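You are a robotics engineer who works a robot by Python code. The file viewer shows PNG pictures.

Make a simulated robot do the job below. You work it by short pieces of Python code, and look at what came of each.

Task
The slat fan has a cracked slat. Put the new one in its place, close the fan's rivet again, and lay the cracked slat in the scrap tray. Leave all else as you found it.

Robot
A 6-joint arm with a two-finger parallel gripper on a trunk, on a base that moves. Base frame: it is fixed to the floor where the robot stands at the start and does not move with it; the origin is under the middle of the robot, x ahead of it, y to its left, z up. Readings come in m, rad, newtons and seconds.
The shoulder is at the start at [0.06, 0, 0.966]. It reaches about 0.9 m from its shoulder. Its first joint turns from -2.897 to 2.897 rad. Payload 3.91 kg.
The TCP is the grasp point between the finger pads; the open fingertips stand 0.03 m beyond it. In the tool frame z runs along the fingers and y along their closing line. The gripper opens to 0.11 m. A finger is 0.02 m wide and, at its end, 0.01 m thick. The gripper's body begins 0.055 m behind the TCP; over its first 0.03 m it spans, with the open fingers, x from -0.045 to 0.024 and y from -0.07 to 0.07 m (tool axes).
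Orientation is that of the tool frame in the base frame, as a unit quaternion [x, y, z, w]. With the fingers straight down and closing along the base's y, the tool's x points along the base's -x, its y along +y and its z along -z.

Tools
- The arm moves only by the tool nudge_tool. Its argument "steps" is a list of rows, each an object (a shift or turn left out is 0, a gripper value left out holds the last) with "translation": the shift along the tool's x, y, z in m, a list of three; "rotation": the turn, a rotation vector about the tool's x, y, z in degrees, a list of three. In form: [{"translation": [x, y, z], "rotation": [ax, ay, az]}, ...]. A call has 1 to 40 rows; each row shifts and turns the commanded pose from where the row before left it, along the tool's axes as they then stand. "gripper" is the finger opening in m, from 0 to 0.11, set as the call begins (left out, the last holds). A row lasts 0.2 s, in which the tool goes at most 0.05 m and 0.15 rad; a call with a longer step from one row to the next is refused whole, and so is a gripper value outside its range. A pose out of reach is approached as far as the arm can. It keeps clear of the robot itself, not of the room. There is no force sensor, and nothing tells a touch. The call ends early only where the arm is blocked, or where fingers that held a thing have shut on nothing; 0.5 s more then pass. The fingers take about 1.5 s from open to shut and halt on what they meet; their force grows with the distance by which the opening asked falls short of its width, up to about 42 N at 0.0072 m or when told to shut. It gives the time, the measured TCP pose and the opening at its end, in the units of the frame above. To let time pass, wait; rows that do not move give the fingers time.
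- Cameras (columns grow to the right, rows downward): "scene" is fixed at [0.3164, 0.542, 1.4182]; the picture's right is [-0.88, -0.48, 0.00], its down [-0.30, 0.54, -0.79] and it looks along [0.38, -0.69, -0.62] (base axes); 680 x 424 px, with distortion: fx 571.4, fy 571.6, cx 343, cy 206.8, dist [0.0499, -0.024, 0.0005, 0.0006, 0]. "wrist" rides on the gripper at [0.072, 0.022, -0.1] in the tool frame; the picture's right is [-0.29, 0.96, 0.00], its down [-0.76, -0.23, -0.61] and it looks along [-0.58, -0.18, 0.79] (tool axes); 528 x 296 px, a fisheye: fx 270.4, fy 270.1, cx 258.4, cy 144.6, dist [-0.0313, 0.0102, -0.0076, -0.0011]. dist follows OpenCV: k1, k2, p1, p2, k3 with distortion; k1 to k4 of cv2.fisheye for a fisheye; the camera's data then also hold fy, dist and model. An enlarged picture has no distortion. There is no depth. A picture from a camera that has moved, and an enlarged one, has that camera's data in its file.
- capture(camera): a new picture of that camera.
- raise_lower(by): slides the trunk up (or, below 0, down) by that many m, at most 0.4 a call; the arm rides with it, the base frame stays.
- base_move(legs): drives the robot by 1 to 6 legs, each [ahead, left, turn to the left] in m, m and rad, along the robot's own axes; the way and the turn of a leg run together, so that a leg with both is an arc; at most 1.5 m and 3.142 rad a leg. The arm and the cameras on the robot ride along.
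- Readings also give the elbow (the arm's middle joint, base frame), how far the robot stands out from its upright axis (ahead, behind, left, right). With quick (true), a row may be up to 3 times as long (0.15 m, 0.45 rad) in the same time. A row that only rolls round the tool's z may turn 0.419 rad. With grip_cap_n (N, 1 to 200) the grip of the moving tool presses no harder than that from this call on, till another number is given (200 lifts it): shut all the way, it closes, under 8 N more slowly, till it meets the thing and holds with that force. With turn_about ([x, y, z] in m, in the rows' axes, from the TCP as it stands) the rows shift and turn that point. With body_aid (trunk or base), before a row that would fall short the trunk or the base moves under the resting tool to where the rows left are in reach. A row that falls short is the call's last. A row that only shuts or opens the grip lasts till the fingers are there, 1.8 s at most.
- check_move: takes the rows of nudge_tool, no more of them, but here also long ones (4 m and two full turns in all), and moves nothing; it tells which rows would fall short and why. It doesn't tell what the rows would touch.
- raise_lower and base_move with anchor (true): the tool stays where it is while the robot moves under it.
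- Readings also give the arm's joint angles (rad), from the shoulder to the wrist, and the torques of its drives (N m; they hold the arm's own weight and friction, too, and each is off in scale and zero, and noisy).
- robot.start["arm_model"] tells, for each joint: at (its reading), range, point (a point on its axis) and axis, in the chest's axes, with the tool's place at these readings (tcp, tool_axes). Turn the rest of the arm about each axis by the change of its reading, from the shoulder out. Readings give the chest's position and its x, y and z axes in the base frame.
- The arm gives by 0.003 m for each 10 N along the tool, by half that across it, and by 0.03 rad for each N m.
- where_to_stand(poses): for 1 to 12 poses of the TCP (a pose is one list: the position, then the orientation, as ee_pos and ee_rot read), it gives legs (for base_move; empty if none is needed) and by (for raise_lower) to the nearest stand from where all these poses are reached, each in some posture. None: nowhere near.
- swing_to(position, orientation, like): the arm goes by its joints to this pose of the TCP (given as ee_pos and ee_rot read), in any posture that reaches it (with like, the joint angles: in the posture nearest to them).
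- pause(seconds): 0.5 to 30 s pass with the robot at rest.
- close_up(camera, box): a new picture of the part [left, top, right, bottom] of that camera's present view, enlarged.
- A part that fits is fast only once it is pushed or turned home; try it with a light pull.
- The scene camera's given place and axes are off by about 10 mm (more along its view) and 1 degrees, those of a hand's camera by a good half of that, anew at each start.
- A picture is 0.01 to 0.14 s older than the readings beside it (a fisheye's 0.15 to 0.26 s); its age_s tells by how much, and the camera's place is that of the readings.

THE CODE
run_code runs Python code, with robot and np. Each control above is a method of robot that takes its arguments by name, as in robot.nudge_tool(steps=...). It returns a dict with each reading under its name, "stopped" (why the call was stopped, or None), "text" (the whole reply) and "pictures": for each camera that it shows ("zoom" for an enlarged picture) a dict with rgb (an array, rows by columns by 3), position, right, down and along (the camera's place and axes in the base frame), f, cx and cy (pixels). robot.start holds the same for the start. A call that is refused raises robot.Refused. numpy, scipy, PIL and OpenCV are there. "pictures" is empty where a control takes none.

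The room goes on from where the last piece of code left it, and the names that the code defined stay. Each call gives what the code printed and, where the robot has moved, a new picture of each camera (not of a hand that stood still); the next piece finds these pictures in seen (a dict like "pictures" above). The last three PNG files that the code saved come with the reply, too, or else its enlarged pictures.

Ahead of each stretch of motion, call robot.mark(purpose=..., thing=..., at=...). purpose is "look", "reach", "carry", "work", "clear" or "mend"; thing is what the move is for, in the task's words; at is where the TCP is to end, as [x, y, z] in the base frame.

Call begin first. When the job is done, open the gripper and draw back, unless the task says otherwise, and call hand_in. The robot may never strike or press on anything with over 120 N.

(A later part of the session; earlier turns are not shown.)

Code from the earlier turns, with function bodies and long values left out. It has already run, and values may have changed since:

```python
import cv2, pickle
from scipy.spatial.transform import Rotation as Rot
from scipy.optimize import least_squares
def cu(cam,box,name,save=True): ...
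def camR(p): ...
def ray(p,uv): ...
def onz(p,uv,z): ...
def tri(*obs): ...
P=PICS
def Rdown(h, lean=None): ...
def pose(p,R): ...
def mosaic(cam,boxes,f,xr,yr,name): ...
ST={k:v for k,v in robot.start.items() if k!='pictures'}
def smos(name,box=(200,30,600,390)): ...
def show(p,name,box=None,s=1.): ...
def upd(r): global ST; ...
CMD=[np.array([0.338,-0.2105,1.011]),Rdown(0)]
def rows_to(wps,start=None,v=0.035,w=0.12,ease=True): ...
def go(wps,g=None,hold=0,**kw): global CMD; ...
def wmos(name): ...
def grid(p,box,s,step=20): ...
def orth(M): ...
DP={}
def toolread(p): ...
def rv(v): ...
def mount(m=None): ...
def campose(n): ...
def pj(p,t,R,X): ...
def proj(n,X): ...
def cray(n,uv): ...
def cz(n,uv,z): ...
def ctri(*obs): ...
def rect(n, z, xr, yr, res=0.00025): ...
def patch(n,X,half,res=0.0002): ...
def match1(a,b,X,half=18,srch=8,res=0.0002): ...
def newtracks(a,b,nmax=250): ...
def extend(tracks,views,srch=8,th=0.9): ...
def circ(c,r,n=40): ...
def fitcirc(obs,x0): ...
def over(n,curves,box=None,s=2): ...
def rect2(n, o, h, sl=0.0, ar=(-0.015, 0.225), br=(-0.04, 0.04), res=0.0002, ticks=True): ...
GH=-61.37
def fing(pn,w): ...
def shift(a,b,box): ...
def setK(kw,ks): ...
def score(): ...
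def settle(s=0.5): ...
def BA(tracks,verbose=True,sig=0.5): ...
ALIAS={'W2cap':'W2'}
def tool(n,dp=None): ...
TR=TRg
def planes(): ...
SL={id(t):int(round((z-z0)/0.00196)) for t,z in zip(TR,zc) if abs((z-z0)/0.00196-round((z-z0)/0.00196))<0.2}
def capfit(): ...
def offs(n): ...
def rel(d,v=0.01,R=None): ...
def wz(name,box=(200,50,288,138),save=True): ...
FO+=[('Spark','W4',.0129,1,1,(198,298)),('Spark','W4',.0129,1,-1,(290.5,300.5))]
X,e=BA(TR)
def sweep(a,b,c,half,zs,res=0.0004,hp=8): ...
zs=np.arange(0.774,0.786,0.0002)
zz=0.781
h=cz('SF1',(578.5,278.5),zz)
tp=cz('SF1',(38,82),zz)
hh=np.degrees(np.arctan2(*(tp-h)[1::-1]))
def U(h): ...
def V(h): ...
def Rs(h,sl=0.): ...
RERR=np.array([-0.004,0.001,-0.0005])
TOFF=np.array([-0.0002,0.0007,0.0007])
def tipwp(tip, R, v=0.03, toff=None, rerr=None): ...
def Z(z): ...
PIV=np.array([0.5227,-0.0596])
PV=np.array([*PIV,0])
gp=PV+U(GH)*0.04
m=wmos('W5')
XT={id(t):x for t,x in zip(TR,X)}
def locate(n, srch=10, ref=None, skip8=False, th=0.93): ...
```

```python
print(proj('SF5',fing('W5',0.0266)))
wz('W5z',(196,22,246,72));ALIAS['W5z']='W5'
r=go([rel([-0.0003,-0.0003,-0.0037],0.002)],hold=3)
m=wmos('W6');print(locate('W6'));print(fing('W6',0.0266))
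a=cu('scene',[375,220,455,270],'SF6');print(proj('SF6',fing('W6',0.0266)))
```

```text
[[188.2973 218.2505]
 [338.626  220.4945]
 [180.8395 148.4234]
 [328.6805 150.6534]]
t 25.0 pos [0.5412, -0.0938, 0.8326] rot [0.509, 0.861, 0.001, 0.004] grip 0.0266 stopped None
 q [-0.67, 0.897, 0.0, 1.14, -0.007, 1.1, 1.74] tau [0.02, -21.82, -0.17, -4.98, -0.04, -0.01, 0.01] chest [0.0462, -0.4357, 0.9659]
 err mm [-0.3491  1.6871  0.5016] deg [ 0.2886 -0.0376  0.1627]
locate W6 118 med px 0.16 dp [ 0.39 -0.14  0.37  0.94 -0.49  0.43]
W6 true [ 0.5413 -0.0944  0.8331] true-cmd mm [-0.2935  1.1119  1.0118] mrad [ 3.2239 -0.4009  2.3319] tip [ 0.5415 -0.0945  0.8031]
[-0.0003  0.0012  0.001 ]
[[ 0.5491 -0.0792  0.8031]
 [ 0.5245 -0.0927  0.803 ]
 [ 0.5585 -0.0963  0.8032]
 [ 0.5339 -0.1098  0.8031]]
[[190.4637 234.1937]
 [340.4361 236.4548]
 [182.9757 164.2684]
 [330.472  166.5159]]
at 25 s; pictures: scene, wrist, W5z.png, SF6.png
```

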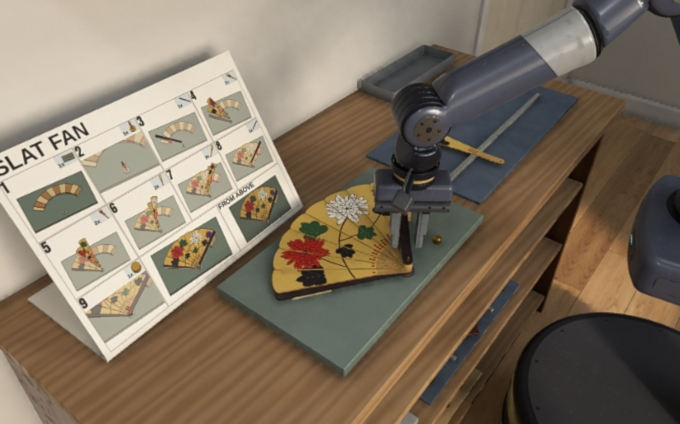

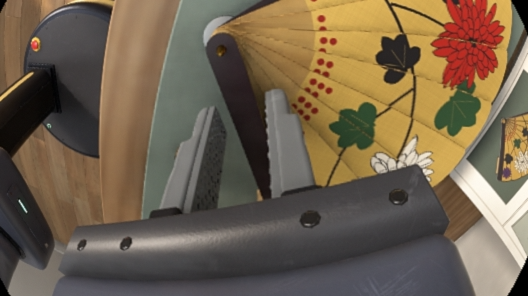

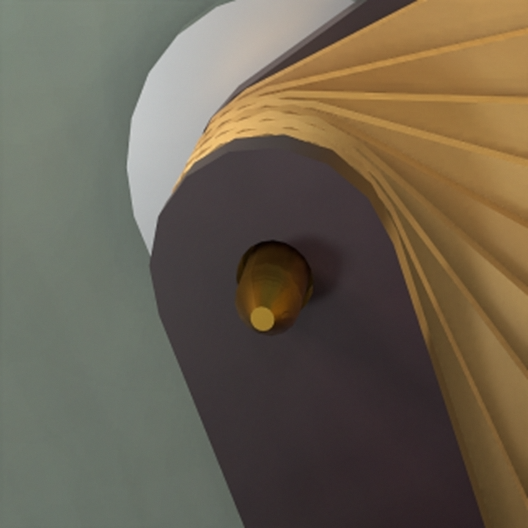

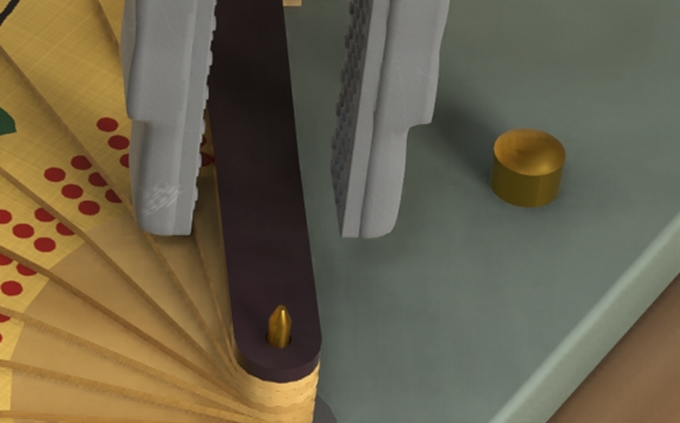

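```python
POST,_=ctri(('W5z',(262.5,319)),('Spost',(326.5,187)));print('post tip',POST,_)
print('guard hole',ctri(('W5z',(274.5,281)),('Spost',(321.5,241))))
r=go([],g=0.0,hold=2,grip_cap_n=22)
GCMD=(CMD[0].copy(),CMD[1])
a=cu('scene',[375,220,455,270],'SF7',False);wz('W7z',(196,22,246,72),False)
robot.mark(purpose='work',thing="lift the top guard off the rivet post",at=list(gp+Z(0.85)))
r=go([rel([0,0,0.009],0.003),rel([0,0,0.017],0.004)],hold=3)
m=wmos('W8');print(locate('W8'))
a=cu('scene',[355,160,465,285],'SF8');wz('W8z',(196,22,246,72));ALIAS['W8z']='W8';b=cu('scene',[385,238,441,273],'SF8z')
```

```text
post tip [ 0.5228 -0.0595  0.8128] [0.02, 0.02]
guard hole (array([ 0.5228, -0.0598,  0.8045]), [0.02, 0.02])
t 26.6 pos [0.5414, -0.0941, 0.8328] rot [0.51, 0.86, -0.002, 0.004] grip 0.0156 stopped None
 q [-0.67, 0.899, 0.0, 1.136, -0.009, 1.107, 1.742] tau [0.31, -21.8, -0.05, -4.87, -0.07, 0.05, -0.06] chest [0.0462, -0.4356, 0.9659]
 err mm [-0.1491  1.3871  0.7016] deg [-0.0066  0.1371  0.004 ]
t 28.3 pos [0.5409, -0.0938, 0.8496] rot [0.51, 0.86, -0.002, 0.004] grip 0.0156 stopped None
 q [-0.67, 0.874, 0.0, 1.124, -0.009, 1.143, 1.742] tau [0.02, -21.42, -0.23, -5.14, -0.04, -0.07, 0.04] chest [0.0462, -0.4357, 0.9659]
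 err mm [-0.6491  1.6871  0.5016] deg [-0.0066  0.1371  0.004 ]
locate W8 154 med px 0.25 dp [-0.39  0.25 -0.13 -4.6  -5.88 -0.78]
W8 true [ 0.5407 -0.0941  0.8491] true-cmd mm [-0.8414  1.3828 -0.0399] mrad [-3.8908 -3.7985  1.9795] tip [ 0.541  -0.0944  0.8191]
[-0.0007  0.0013 -0.    ]
at 28 s; pictures: scene, wrist, SF8.png, W8z.png, SF8z.png
```

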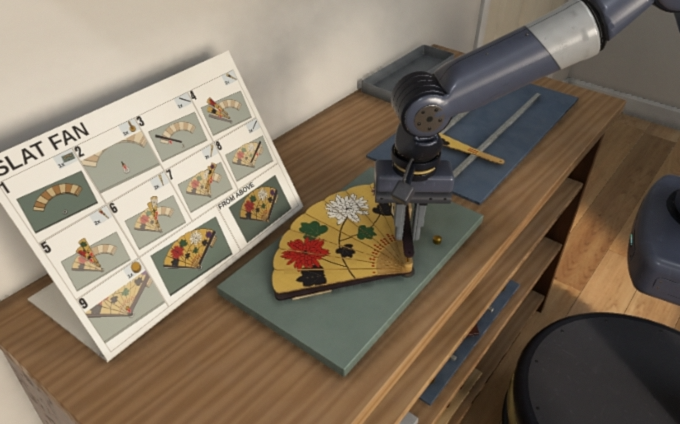

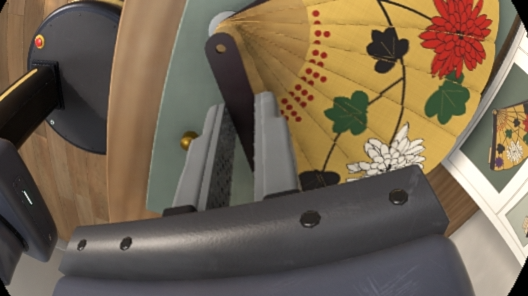

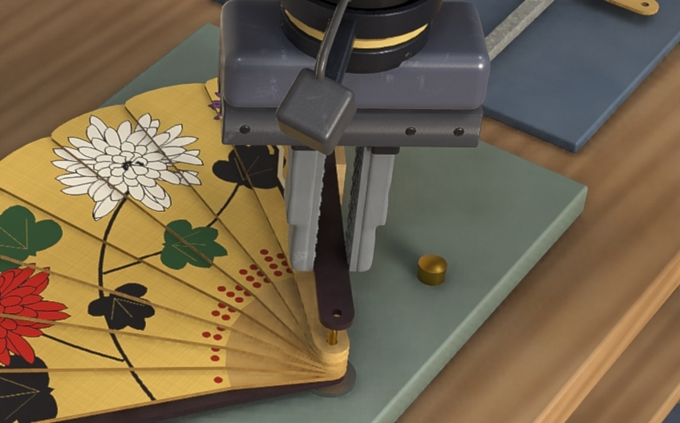

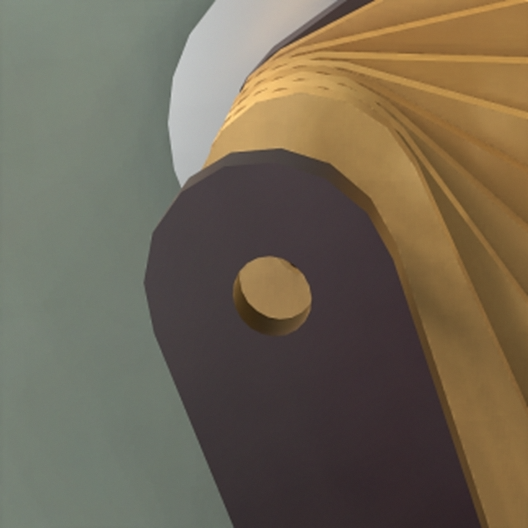

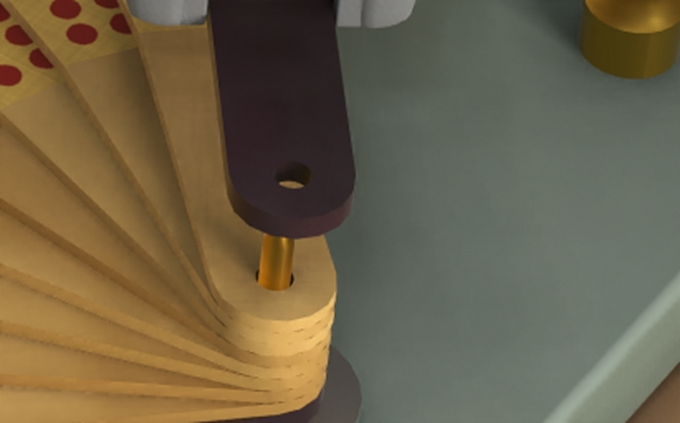

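```python
def intool(n,x):
    t,R=tool(n);return R.T@(x-t)
hx,_=ctri(('W8z',(272.5,296)),('SF8z',(293,176)));print(hx,_,intool('W8',hx), 'at grip',intool('W6',np.array([0.5228,-0.0598,0.8045])))
show(np.hstack([P['W7z']['rgb'],P['W8z']['rgb']]),'a')
zs=np.arange(0.772,0.790,0.0002)
c=h+U(-8.4)*0.061
print('new slat top',sweep('W0','S0',c,25,zs,0.0003),sweep('W0','SF1',c,25,zs,0.0003),sweep('W1','S0',c,20,zs,0.0003))
for uv in [(1462,896),(2006,386),(1198,788),(1780,314)]:print('rail',cz('S0',uv,0.779))
im=rect('S0',0.779,(0.44,0.92),(-0.92,-0.28),0.0006);show(im,'b')
```

```text
[ 0.5218 -0.0592  0.8212] [0.1, 0.1] [0.0401 0.0001 0.0273] at grip [0.0394 0.0003 0.0283]
new slat top (0.772, 0.22) (0.7808, 0.22) (0.7822, 0.66)
rail [ 0.5572 -0.3237  0.779 ]
rail [ 0.4927 -0.7705  0.779 ]
rail [ 0.6566 -0.338   0.779 ]
rail [ 0.5917 -0.7875  0.779 ]
at 28 s; pictures: a.png, b.png
```

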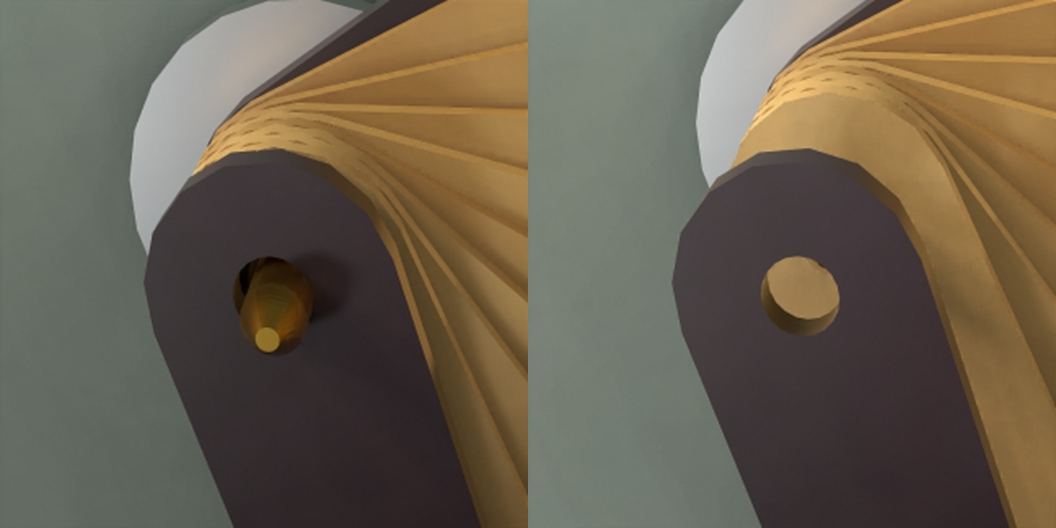

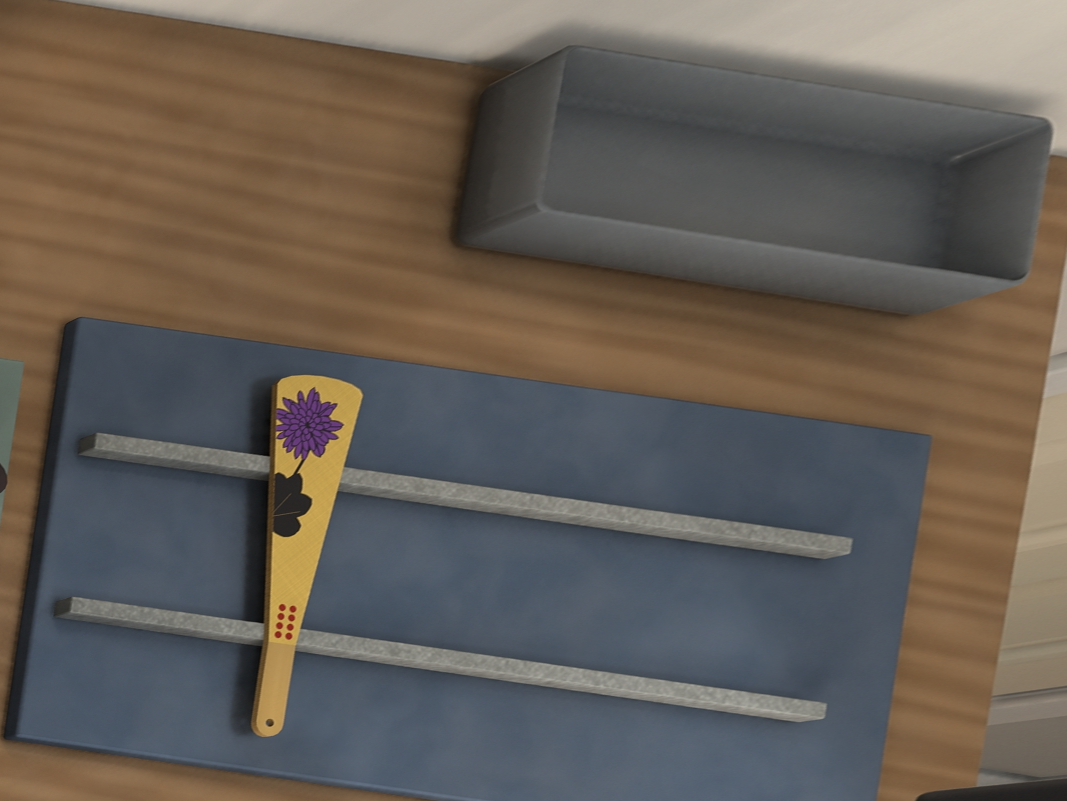

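```python
RH=-8.3;gpark=np.array([0.5312,-0.3705,0])
robot.mark(purpose='carry',thing="the top guard, to the rails",at=list(gpark+Z(0.810)))
RERR=np.array([-0.001,0.001,0.]);TOFF=np.array([-0.0003,0.001,0.0008])
r=go([rel([0,-0.01,0.016],0.02),tipwp(gpark+[0,0.03,0.825],Rs(RH-3),0.035),tipwp(gpark+Z(0.80),Rs(RH),0.02),tipwp(gpark+Z(0.786),Rs(RH),0.007)],hold=3)
m=wmos('W9');show(m,'a',s=0.5);a=cu('scene',[395,115,515,190],'SF9');b=cu('scene',[450,145,506,180],'SF9z')
print(proj('SF9z',fing('W9',0.0156)))
```

```text
t 31.6 pos [0.5313, -0.3704, 0.8149] rot [0.073, 0.997, 0.0, 0.0] grip 0.0156 stopped None
 q [-0.155, 0.668, 0.0, 1.644, 0.002, 0.829, 0.3] tau [-0.03, -17.16, -0.12, -3.82, 0.03, 0.04, 0.02] chest [0.0479, -0.4361, 0.966]
 err mm [-0.17  1.13 -0.3 ] deg [-0.0573  0.0573 -0.0754]
[[248.3536 344.3609]
 [297.6938 296.6348]
 [138.7197 300.9801]
 [188.7141 254.0593]]
at 32 s; pictures: scene, wrist, a.png, SF9.png, SF9z.png
```

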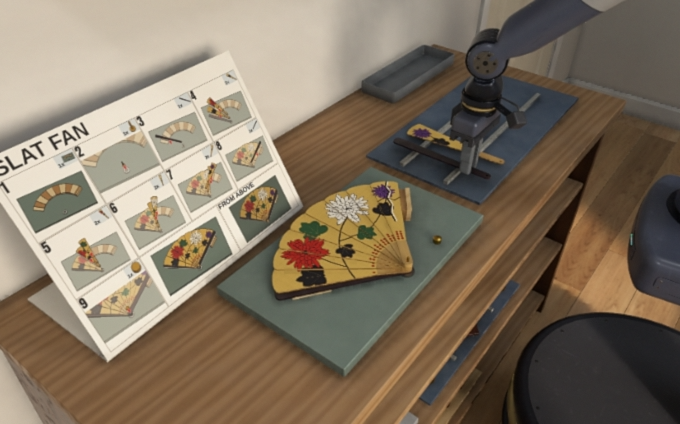

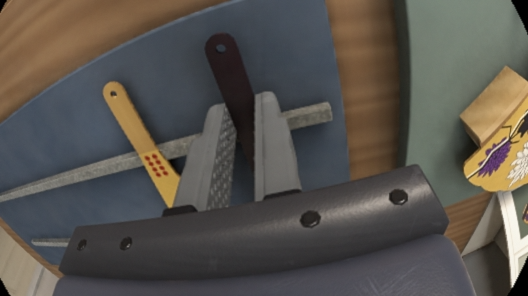

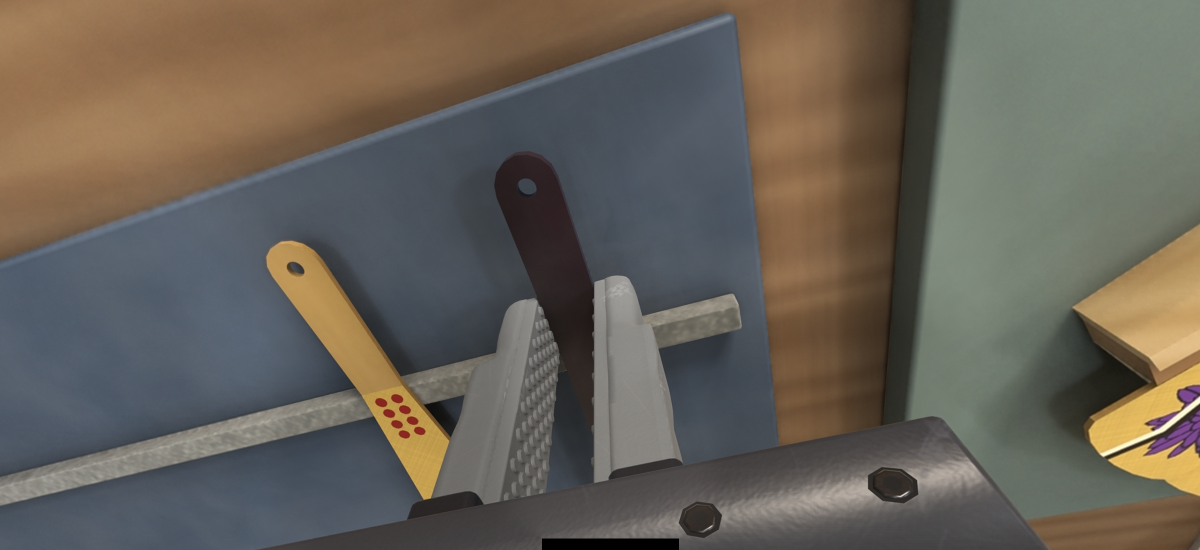

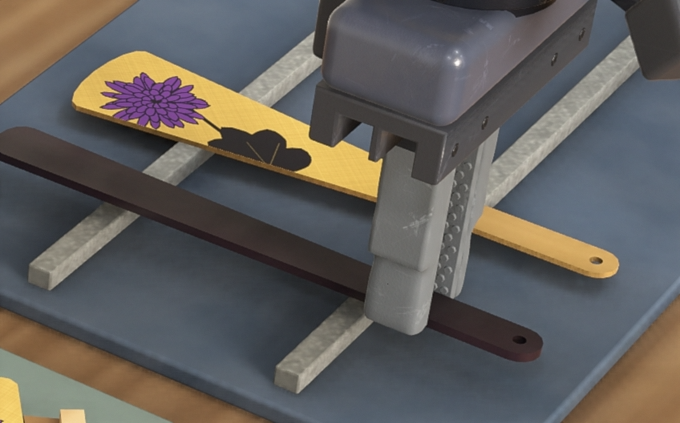

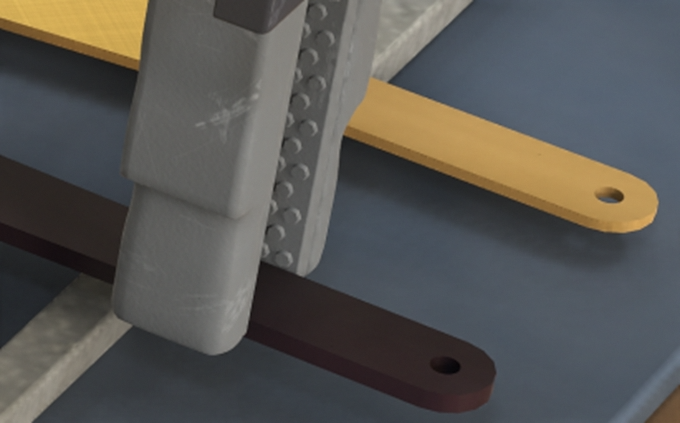

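```python
wz('W9z',(196,22,246,72),False);ALIAS['W9z']='W9';wz('W9n',(90,70,140,120),False);ALIAS['W9n']='W9'
show(np.hstack([P['W9z']['rgb'],P['W9n']['rgb']]),'a')
print('dots',sweep('W9','SF1',c,20,zs,0.0003),sweep('W9','S0',c,20,zs,0.0003))
print('rail',sweep('W9','S0',(0.555,-0.338),8,zs,0.0003,4))
b=cu('scene',[355,168,455,278],'S10')
ss=smos('S1',(340,160,450,290))
show(rect2('S1',[*PIV,0.8021],-53.6,0.013),'b')
```

```text
dots (0.7826, 0.19) (0.7828, 0.21)
rail (0.7796, 0.52)
at 32 s; pictures: a.png, S10.png, b.png
```

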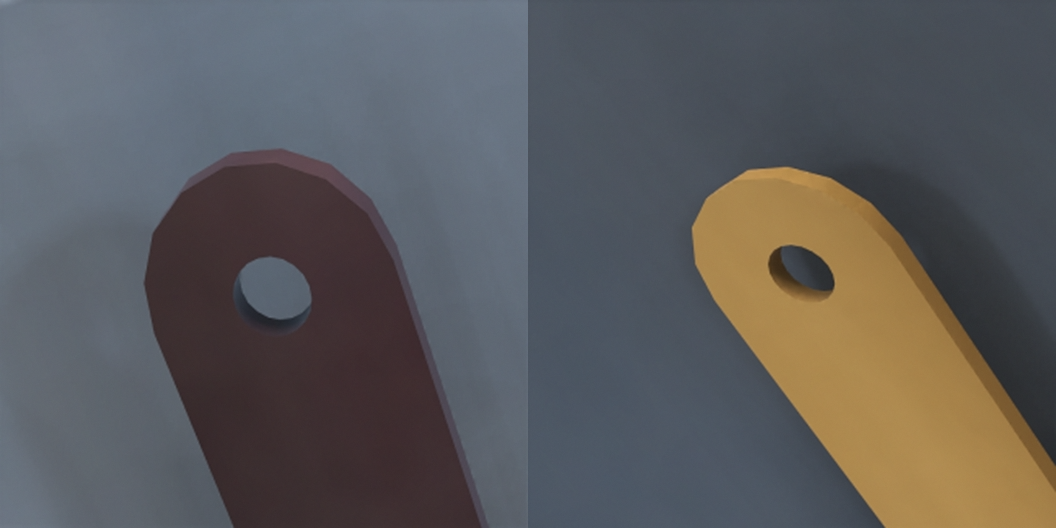

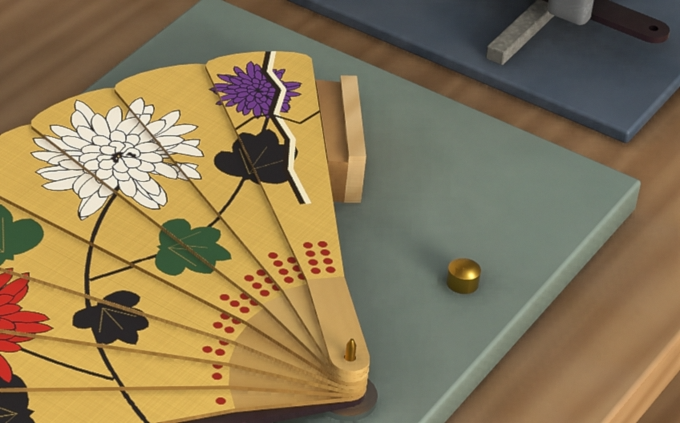

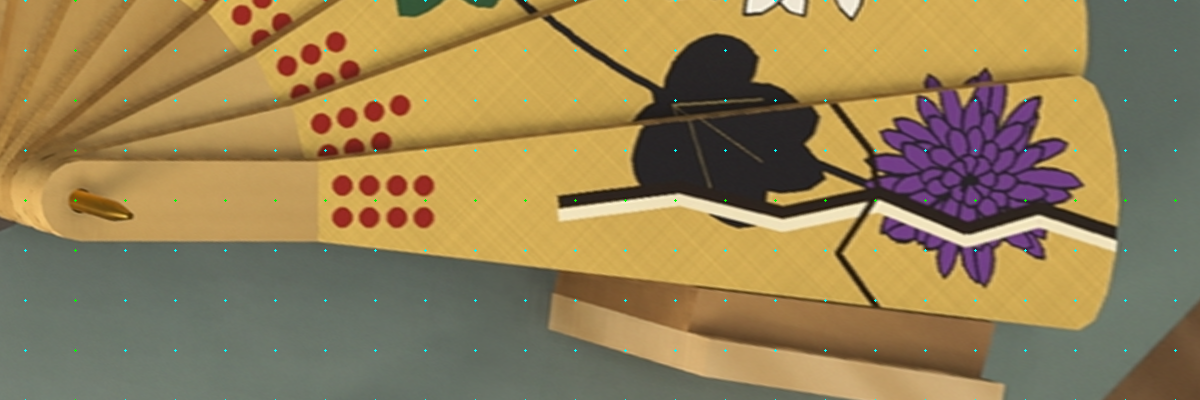

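```python
SH=-53.7
g,_=ctri(('W9z',(272.5,296)),('SF9z',(445,365)));print(g,_,intool('W9',g))
NH,_=ctri(('W9n',(273.5,273.5)),('SF9z',(609,195)));print(NH,_,intool('W9',NH))
print(offs('W9'))
for z in (0.785,0.787,0.789):
    q=cz('SF9',(3,140),z);print(z,q,intool('W9',q))
show(np.vstack([rect2('SF9',g,RH),rect2('W9',g,RH),rect2('S0',NH,RH),rect2('W9',NH,RH)])[:, :],'a')
```

```text
[ 0.4913 -0.3642  0.7897] [0.62, 0.62] [0.04   0.0007 0.0254]
[ 0.4853 -0.4369  0.782 ] [0.51, 0.51] [ 0.0354 -0.072   0.033 ]
W9 true [ 0.5308 -0.3708  0.8151] true-cmd mm [-0.6744  0.75   -0.0656] mrad [ 0.5924  0.7085 -0.4051] tip [ 0.5308 -0.3707  0.7851]
[-0.0007  0.0008 -0.0001]
0.785 [ 0.6998 -0.4001  0.785 ] [-0.1715 -0.0046  0.0301]
0.787 [ 0.6986 -0.397   0.787 ] [-0.1698 -0.0017  0.0281]
0.789 [ 0.6973 -0.394   0.789 ] [-0.1681  0.0011  0.0261]
at 32 s; pictures: a.png
```

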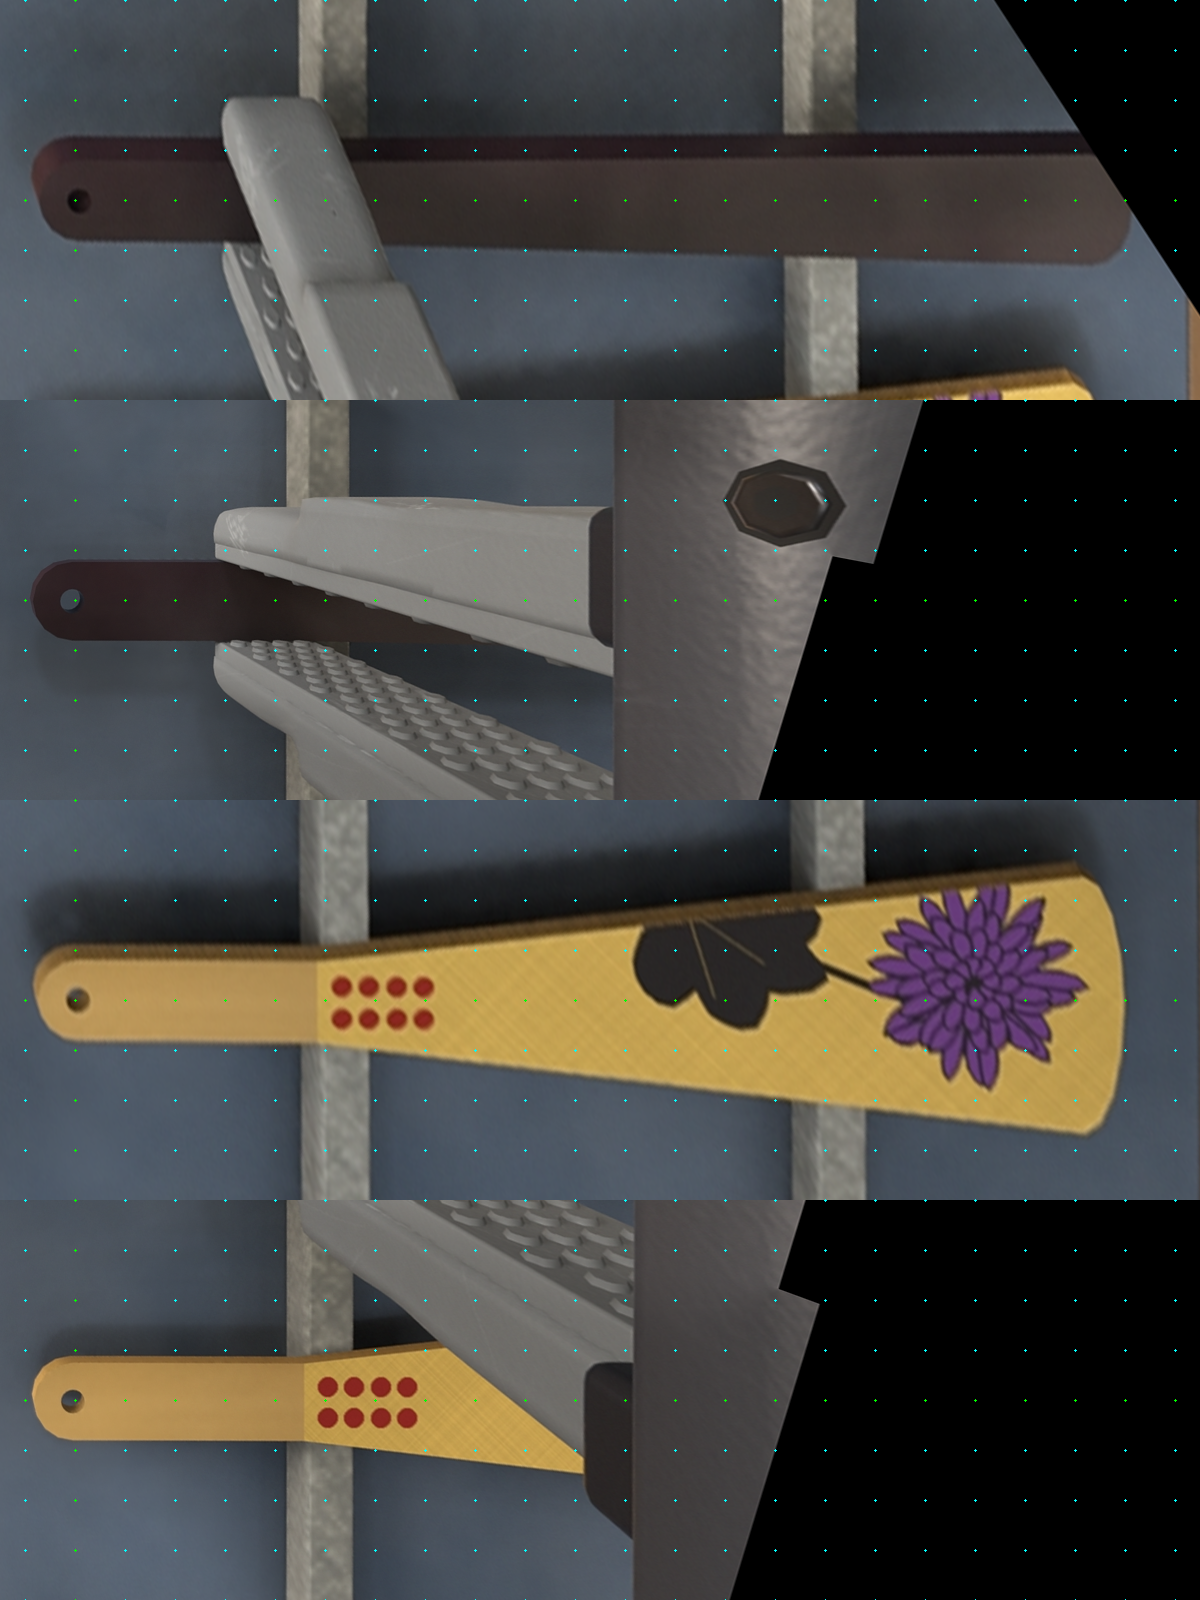

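```python
def dots(n,box):
    im=P[n]['rgb'][box[1]:box[3],box[0]:box[2]].astype(float)
    m=((im[...,0]>1.9*im[...,1])&(im[...,0]>70)).astype(np.uint8)
    k,l,st,ce=cv2.connectedComponentsWithStats(m)
    return [tuple(ce[i]+box[:2]) for i in range(1,k) if st[i,4]>20]
DD={n:dots(n,b) for n,b in {'W9':[730,770,870,890],'S0':[1580,690,1670,750],'W0':[790,870,850,930],'W1':[770,920,830,975]}.items()}
for n,d in DD.items():
    q=np.array([cz(n,uv,0.781) for uv in d])-NH;a_=q@U(RH);b_=q@V(RH);o=np.lexsort((a_,b_>b_.mean()));DD[n]=[d[i] for i in o];print(n,np.round(a_[o]*1000,1),np.round(b_[o]*1000,1))
TN=[{n:DD[n][i] for n in DD if len(DD[n])==8 and n!='W1'} for i in range(8)]
def conv(a,b,uv):pa,pb=P[a],P[b];return ((uv[0]-pa['cx'])/pa['f']*pb['f']+pb['cx'],(uv[1]-pa['cy'])/pa['f']*pb['f']+pb['cy'])
TN.append({'W9':conv('W9n','W9',(273.5,273.5)),'SF9z':(609,195)})
TN.append({'W9':conv('W9z','W9',(272.5,296)),'SF9z':(445,365)})
FO+=[('SF9z','W9',.0156,1,-1,(298,277.5))]
extend(TR,['W6'],4,0.94)
FO+=[('SF6','W6',.0266,1,1,(190.3,235)),('SF6','W6',.0266,1,-1,(341.5,237))]
XX,ee=BA(TR+TN);X,e=XX[:len(TR)],ee[:len(TR)];planes();print(XX[len(TR):],ee[len(TR):]);print(intool('W9',XX[-1]));offs('W9');offs('W6')
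```

```text
W9 [51.1 56.4 61.8 67.1 51.1 56.4 61.9 67.1] [-4.3 -4.3 -4.3 -4.3  2.   1.9  1.9  1.9]
S0 [53.9 59.3 64.9 70.1 53.8 59.3 64.9 70.2] [-5.2 -5.3 -5.3 -5.3  1.2  1.2  1.1  1.1]
W0 [51.5 56.9 62.5 67.8 51.6 56.9 62.4 67.9] [-4.9 -5.  -5.  -5.   1.3  1.3  1.4  1.4]
W1 [53.  58.3 63.9 69.1 52.9 58.3 63.8 69.2] [-5.4 -5.3 -5.4 -5.3  1.1  1.1  1.2  1.1]
mount [  0.2057   5.2881   0.4229  -8.4304   1.8612 -12.1445] sd [0.1938 0.197  0.2403 1.2078 1.2545 0.9375]
scene [-7.0392 10.6312 -1.2585 -0.0321 15.879   1.6999] fg [0.0097 0.0007 0.03  ]
T1 [ 0.3  -0.15 -0.51  2.62 -1.18  0.57] 0
T2 [-0.72  0.26 -0.68 -0.09  0.35  0.29] 0
W0 [-0.1   0.19  1.11 -0.72 -0.71  0.48] 30
W1 [ 1.01  0.71 -0.27  0.77  1.17  0.98] 215
W2 [-0.23 -0.71 -1.55 -0.61 -0.25 -0.3 ] 210
W3 [-0.83 -0.11 -0.61 -2.51  2.92 -0.92] 123
W3b [-0.01 -0.1  -0.33 -0.21  0.98 -1.14] 100
W4 [-0.25  0.14 -0.6   0.07 -0.98  0.04] 104
W6 [ 0.23  0.04 -0.2   0.64 -0.37  0.07] 117
W9 [ 0.36 -0.33  0.9   1.25  0.48  0.12] 10
finger res [ 0.4  0.4 -1.   0.1 -0.5 -0.9 -0.2 -0.2 -0.5  0.  -0.9 -0.2 -0.7  0.7  0.8 -0.1  0.  -0.8 -0.2 -0.2  0.1  0.  -0.4  0.4 -0.2  0.6 -0.2 -0.3 -0.8
 -0.1 -0.6  0.1 -0.5 -0.2 -0.4 -0.6 -0.5  1.8  0.2 -0.8 -1.  -0.6]
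track err med 0.14271533723945906 max 3.5151725194966126 268
1 11 [ 0.0013 -0.0006  0.788 ] 0.031
2 14 [0.0008 0.0042 0.7899] 0.012
3 54 [0.0036 0.0019 0.7918] 0.036
4 21 [0.0052 0.0014 0.7937] 0.02
5 26 [ 0.0054 -0.0029  0.7957] 0.043
6 69 [ 0.0086 -0.0025  0.7975] 0.023
7 24 [ 0.0052 -0.0082  0.7995] 0.041
8 14 [ 0.0013 -0.0095  0.8016] 0.092
[[ 0.5384 -0.4531  0.7764]
 [ 0.5437 -0.4538  0.7766]
 [ 0.5492 -0.4545  0.7767]
 [ 0.5545 -0.4552  0.7767]
 [ 0.5392 -0.4466  0.7766]
 [ 0.5446 -0.4474  0.7766]
 [ 0.5502 -0.4482  0.7766]
 [ 0.5554 -0.4488  0.7768]
 [ 0.4864 -0.4425  0.776 ]
 [ 0.492  -0.3655  0.787 ]] [0.2042 0.1327 0.2097 0.441  0.2895 0.1516 0.1512 0.4078 1.078  0.0177]
[ 0.0396 -0.0002  0.0291]
W9 true [ 0.5312 -0.3711  0.816 ] true-cmd mm [-0.3103  0.4183  0.8387] mrad [ 1.8461  1.1881 -0.2876] tip [ 0.5312 -0.371   0.786 ]
W6 true [ 0.5411 -0.0942  0.8325] true-cmd mm [-0.4517  1.291   0.4408] mrad [ 2.9161 -0.2844  1.9654] tip [ 0.5413 -0.0943  0.8025]
at 32 s; pictures: none, as the robot has not moved
```

```python
XT={id(t):x for t,x in zip(TR,X)}
r=go([rel([0,0,-0.008],0.004),rel([0,0,-0.0103],0.0012)],hold=3)
m=wmos('W10');a=cu('scene',[390,115,515,193],'SF10');b=cu('scene',[450,148,506,183],'SF10z')
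wz('W10z',(196,22,246,72),False);ALIAS['W10z']='W10';wz('W10n',(84,74,134,124),False);ALIAS['W10n']='W10'
show(np.hstack([P['W10z']['rgb'],P['W10n']['rgb']]),'a')
```

```text
t 33.1 pos [0.5305, -0.3704, 0.8069] rot [0.073, 0.997, 0.0, 0.001] grip 0.0156 stopped None
 q [-0.157, 0.688, 0.0, 1.649, 0.0, 0.803, 0.3] tau [-0.19, -15.77, -0.13, -3.59, 0.04, -0.16, -0.03] chest [0.0477, -0.4362, 0.9661]
 err mm [-0.97  1.13  2.  ] deg [-0.0656 -0.057  -0.0755]
at 33 s; pictures: scene, wrist, SF10.png, SF10z.png, a.png
```

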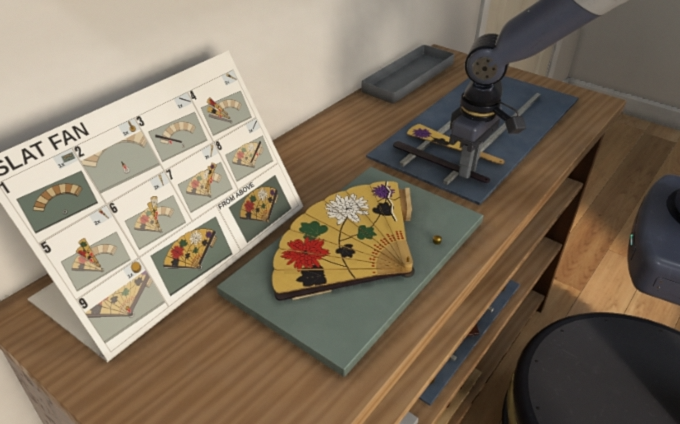

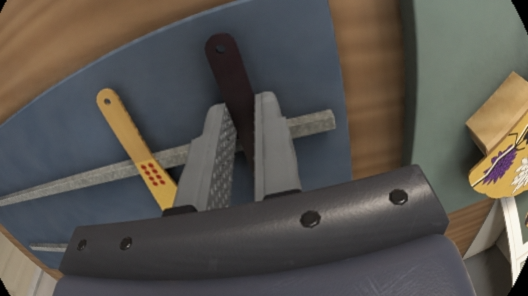

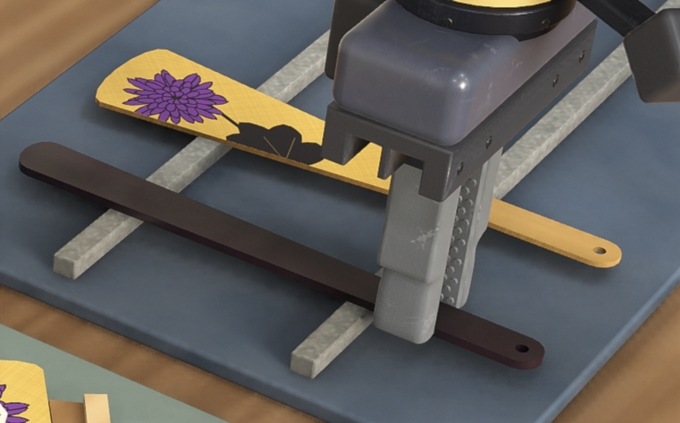

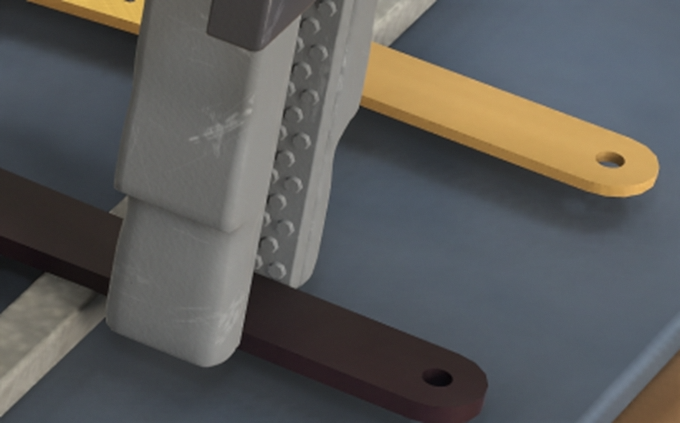

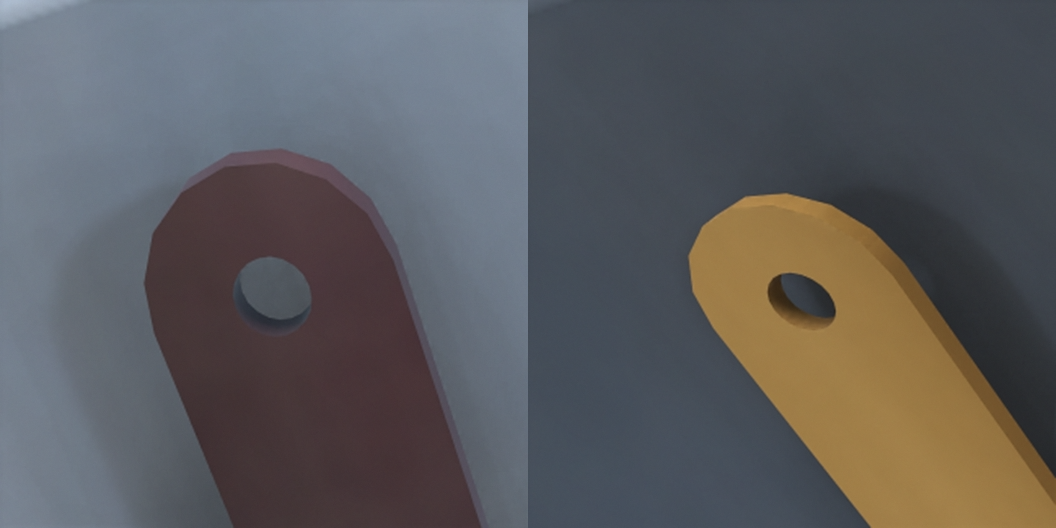

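```python
robot.mark(purpose='clear',thing="the top guard",at=list(gpark+Z(0.84)))
r=go([rel([0,0,0.0008])],g=0.027,hold=1)
GPARKCMD=(CMD[0].copy(),CMD[1])
sp=PV+U(SH)*0.034
robot.mark(purpose='reach',thing="the cracked slat",at=list(sp+Z(0.8303)))
RERR=np.array([0.0,0.0,0.001]);TOFF=np.array([-0.0003,0.0011,0.0005])
r=go([rel([0,0,0.015],0.012),tipwp(gpark+[0,0.03,0.82],Rs(RH-4),0.03),tipwp(sp+[0,-0.025,0.828],Rs(SH+3,0.012),0.04),tipwp(sp+Z(0.816),Rs(SH,0.012),0.02),tipwp(sp+Z(0.8035),Rs(SH,0.012),0.007)],hold=4)
m=wmos('W11');show(m,'a',s=0.5);print(locate('W11'),'want',sp);print(fing('W11',ST['grip_width']))
a=cu('scene',[375,220,455,270],'SF11');print(proj('SF11',fing('W11',ST['grip_width'])))
a=cu('scene',[390,115,515,193],'S11')
```

```text
t 33.9 pos [0.5323, -0.3704, 0.8063] rot [0.073, 0.997, 0.0, 0.0] grip 0.0272 stopped None
 q [-0.157, 0.688, 0.0, 1.649, 0.0, 0.803, 0.302] tau [0.1, -16.88, -0.28, -3.71, -0.02, 0.05, 0.02] chest [0.0479, -0.4361, 0.966]
 err mm [0.83 1.13 0.6 ] deg [-0.0573  0.0573 -0.0754]
t 37.6 pos [0.5427, -0.0855, 0.8333] rot [0.45, 0.893, -0.004, 0.005] grip 0.0272 stopped None
 q [-0.682, 0.915, 0.0, 1.103, -0.016, 1.127, 1.623] tau [-0.11, -22.05, -0.35, -4.97, -0.04, 0.02, 0.04] chest [0.0457, -0.438, 0.9654]
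 err mm [-0.2156  2.3112  0.3022] deg [-0.1143  0.1039  0.2675]
locate W11 116 med px 0.21 dp [-0.44 -0.51 -0.79 -0.58 -4.19 -1.66]
W11 true [ 0.5425 -0.0863  0.8324] true-cmd mm [-0.3949  1.4963 -0.5657] mrad [-4.4752 -4.0171  2.609 ] tip [ 0.5429 -0.0867  0.8024]
[-0.0003  0.0014 -0.0006] want [ 0.5428 -0.087   0.    ]
[[ 0.5486 -0.0704  0.8023]
 [ 0.5255 -0.0874  0.8023]
 [ 0.5602 -0.0861  0.8026]
 [ 0.5371 -0.1031  0.8026]]
[[172.6224 263.2836]
 [323.5241 251.0616]
 [151.8962 191.913 ]
 [300.4307 180.138 ]]
at 38 s; pictures: scene, wrist, a.png, SF11.png, S11.png
```

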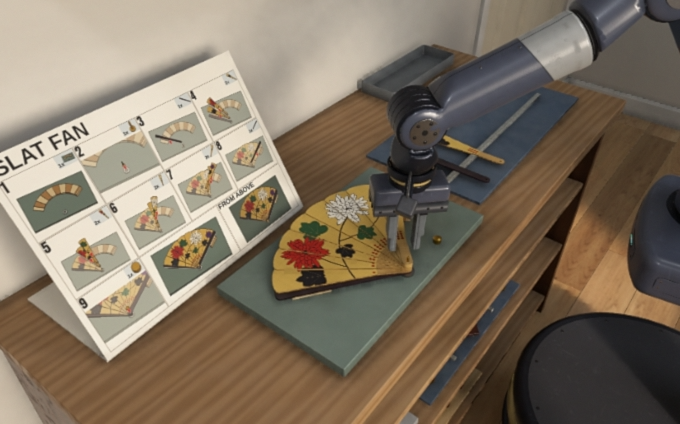

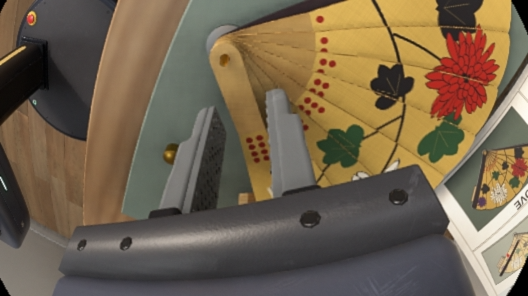

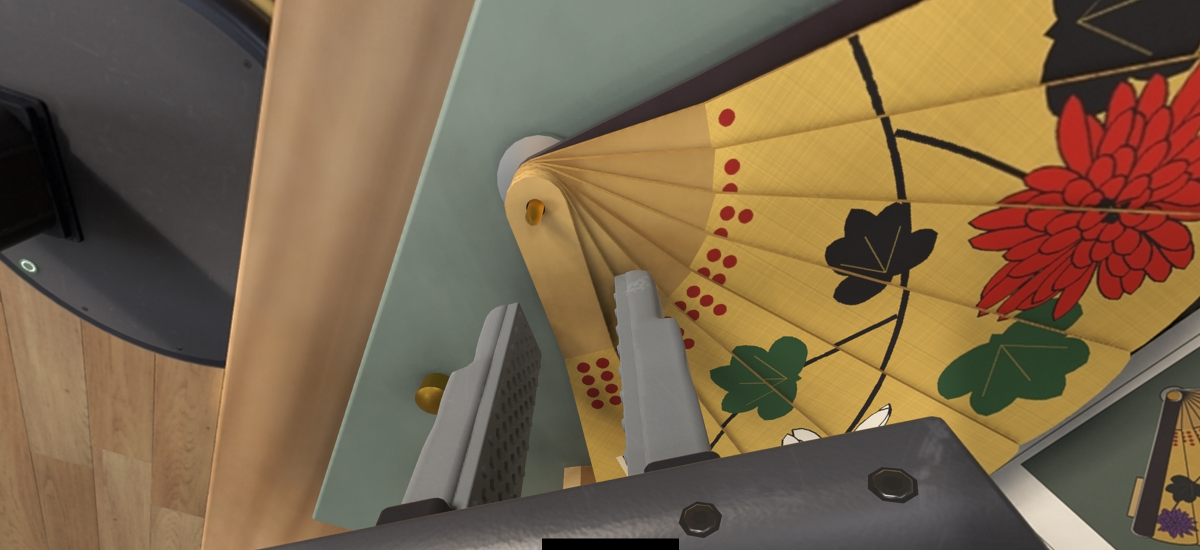

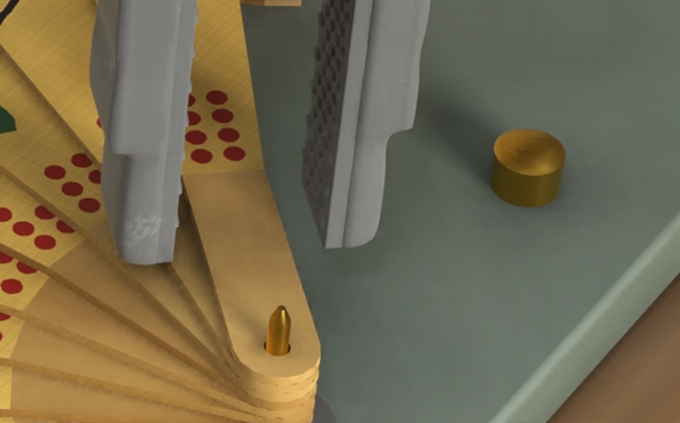

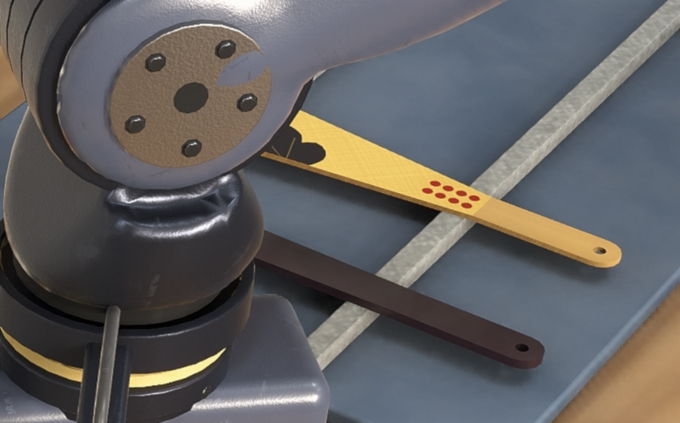

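```python
settle()
m=wmos('W12');print(locate('W12'));print(fing('W12',ST['grip_width']))
a=cu('scene',[375,220,455,270],'SF12',False);print(proj('SF12',fing('W12',ST['grip_width'])))
print(shift('SF11','SF12',[330,20,420,245]))
smos('S2',(265,175,425,305))
def moved(n,srch=8):
    out={}
    for t in TR:
        if id(t) not in SL or 'S0' not in t:continue
        x=cz('S0',t['S0'],XT[id(t)][2]);m,c=match1('S0',n,x,srch=srch)
        if c>0.95:
            d=cz(n,m,x[2])-x;rr=x[:2]-PIV;r_=np.linalg.norm(rr)
            out.setdefault(SL[id(t)],[]).append([d[:2]@rr/r_*1000,(rr[0]*d[1]-rr[1]*d[0])/r_*1000,r_])
    for k in sorted(out):print('slat',k+1,len(out[k]),'radial, tangential mm, r',np.median(out[k],0))
moved('S2')
show(over('SF12',[fing('W12',ST['grip_width'])],[100,180,400,390],4),'a')
```

```text
t 38.1 pos [0.5427, -0.0855, 0.8333] rot [0.45, 0.893, -0.004, 0.005] grip 0.0272 stopped None
 q [-0.682, 0.915, 0.0, 1.103, -0.016, 1.127, 1.623] tau [-0.11, -22.19, -0.1, -5.01, -0.05, -0.03, 0.01] chest [0.0457, -0.438, 0.9654]
locate W12 116 med px 0.21 dp [-0.41 -0.58 -0.79 -0.65 -4.03 -1.75]
W12 true [ 0.5425 -0.0864  0.8324] true-cmd mm [-0.4173  1.42   -0.5687] mrad [-4.6507 -3.8377  2.6133] tip [ 0.5428 -0.0868  0.8024]
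[-0.0003  0.0013 -0.0006]
[[ 0.5486 -0.0705  0.8023]
 [ 0.5255 -0.0875  0.8023]
 [ 0.5601 -0.0861  0.8026]
 [ 0.5371 -0.1032  0.8026]]
[[172.9399 263.1006]
 [323.8355 250.8515]
 [152.2092 191.7343]
 [300.7377 179.9322]]
(array([ 0.0953, -0.1979], dtype=float32), 0.997)
slat 1 11 radial, tangential mm, r [-0.0016 -0.0135  0.1293]
slat 2 14 radial, tangential mm, r [-0.0229  0.1198  0.1406]
slat 3 54 radial, tangential mm, r [-0.0231  0.0525  0.1269]
slat 4 22 radial, tangential mm, r [ 0.0211 -0.0262  0.1182]
slat 5 23 radial, tangential mm, r [ 0.1649 -0.1556  0.1011]
slat 6 66 radial, tangential mm, r [-0.3041  0.2272  0.1595]
slat 7 11 radial, tangential mm, r [-0.3176  0.1955  0.1555]
at 38 s; pictures: scene, wrist, a.png
```

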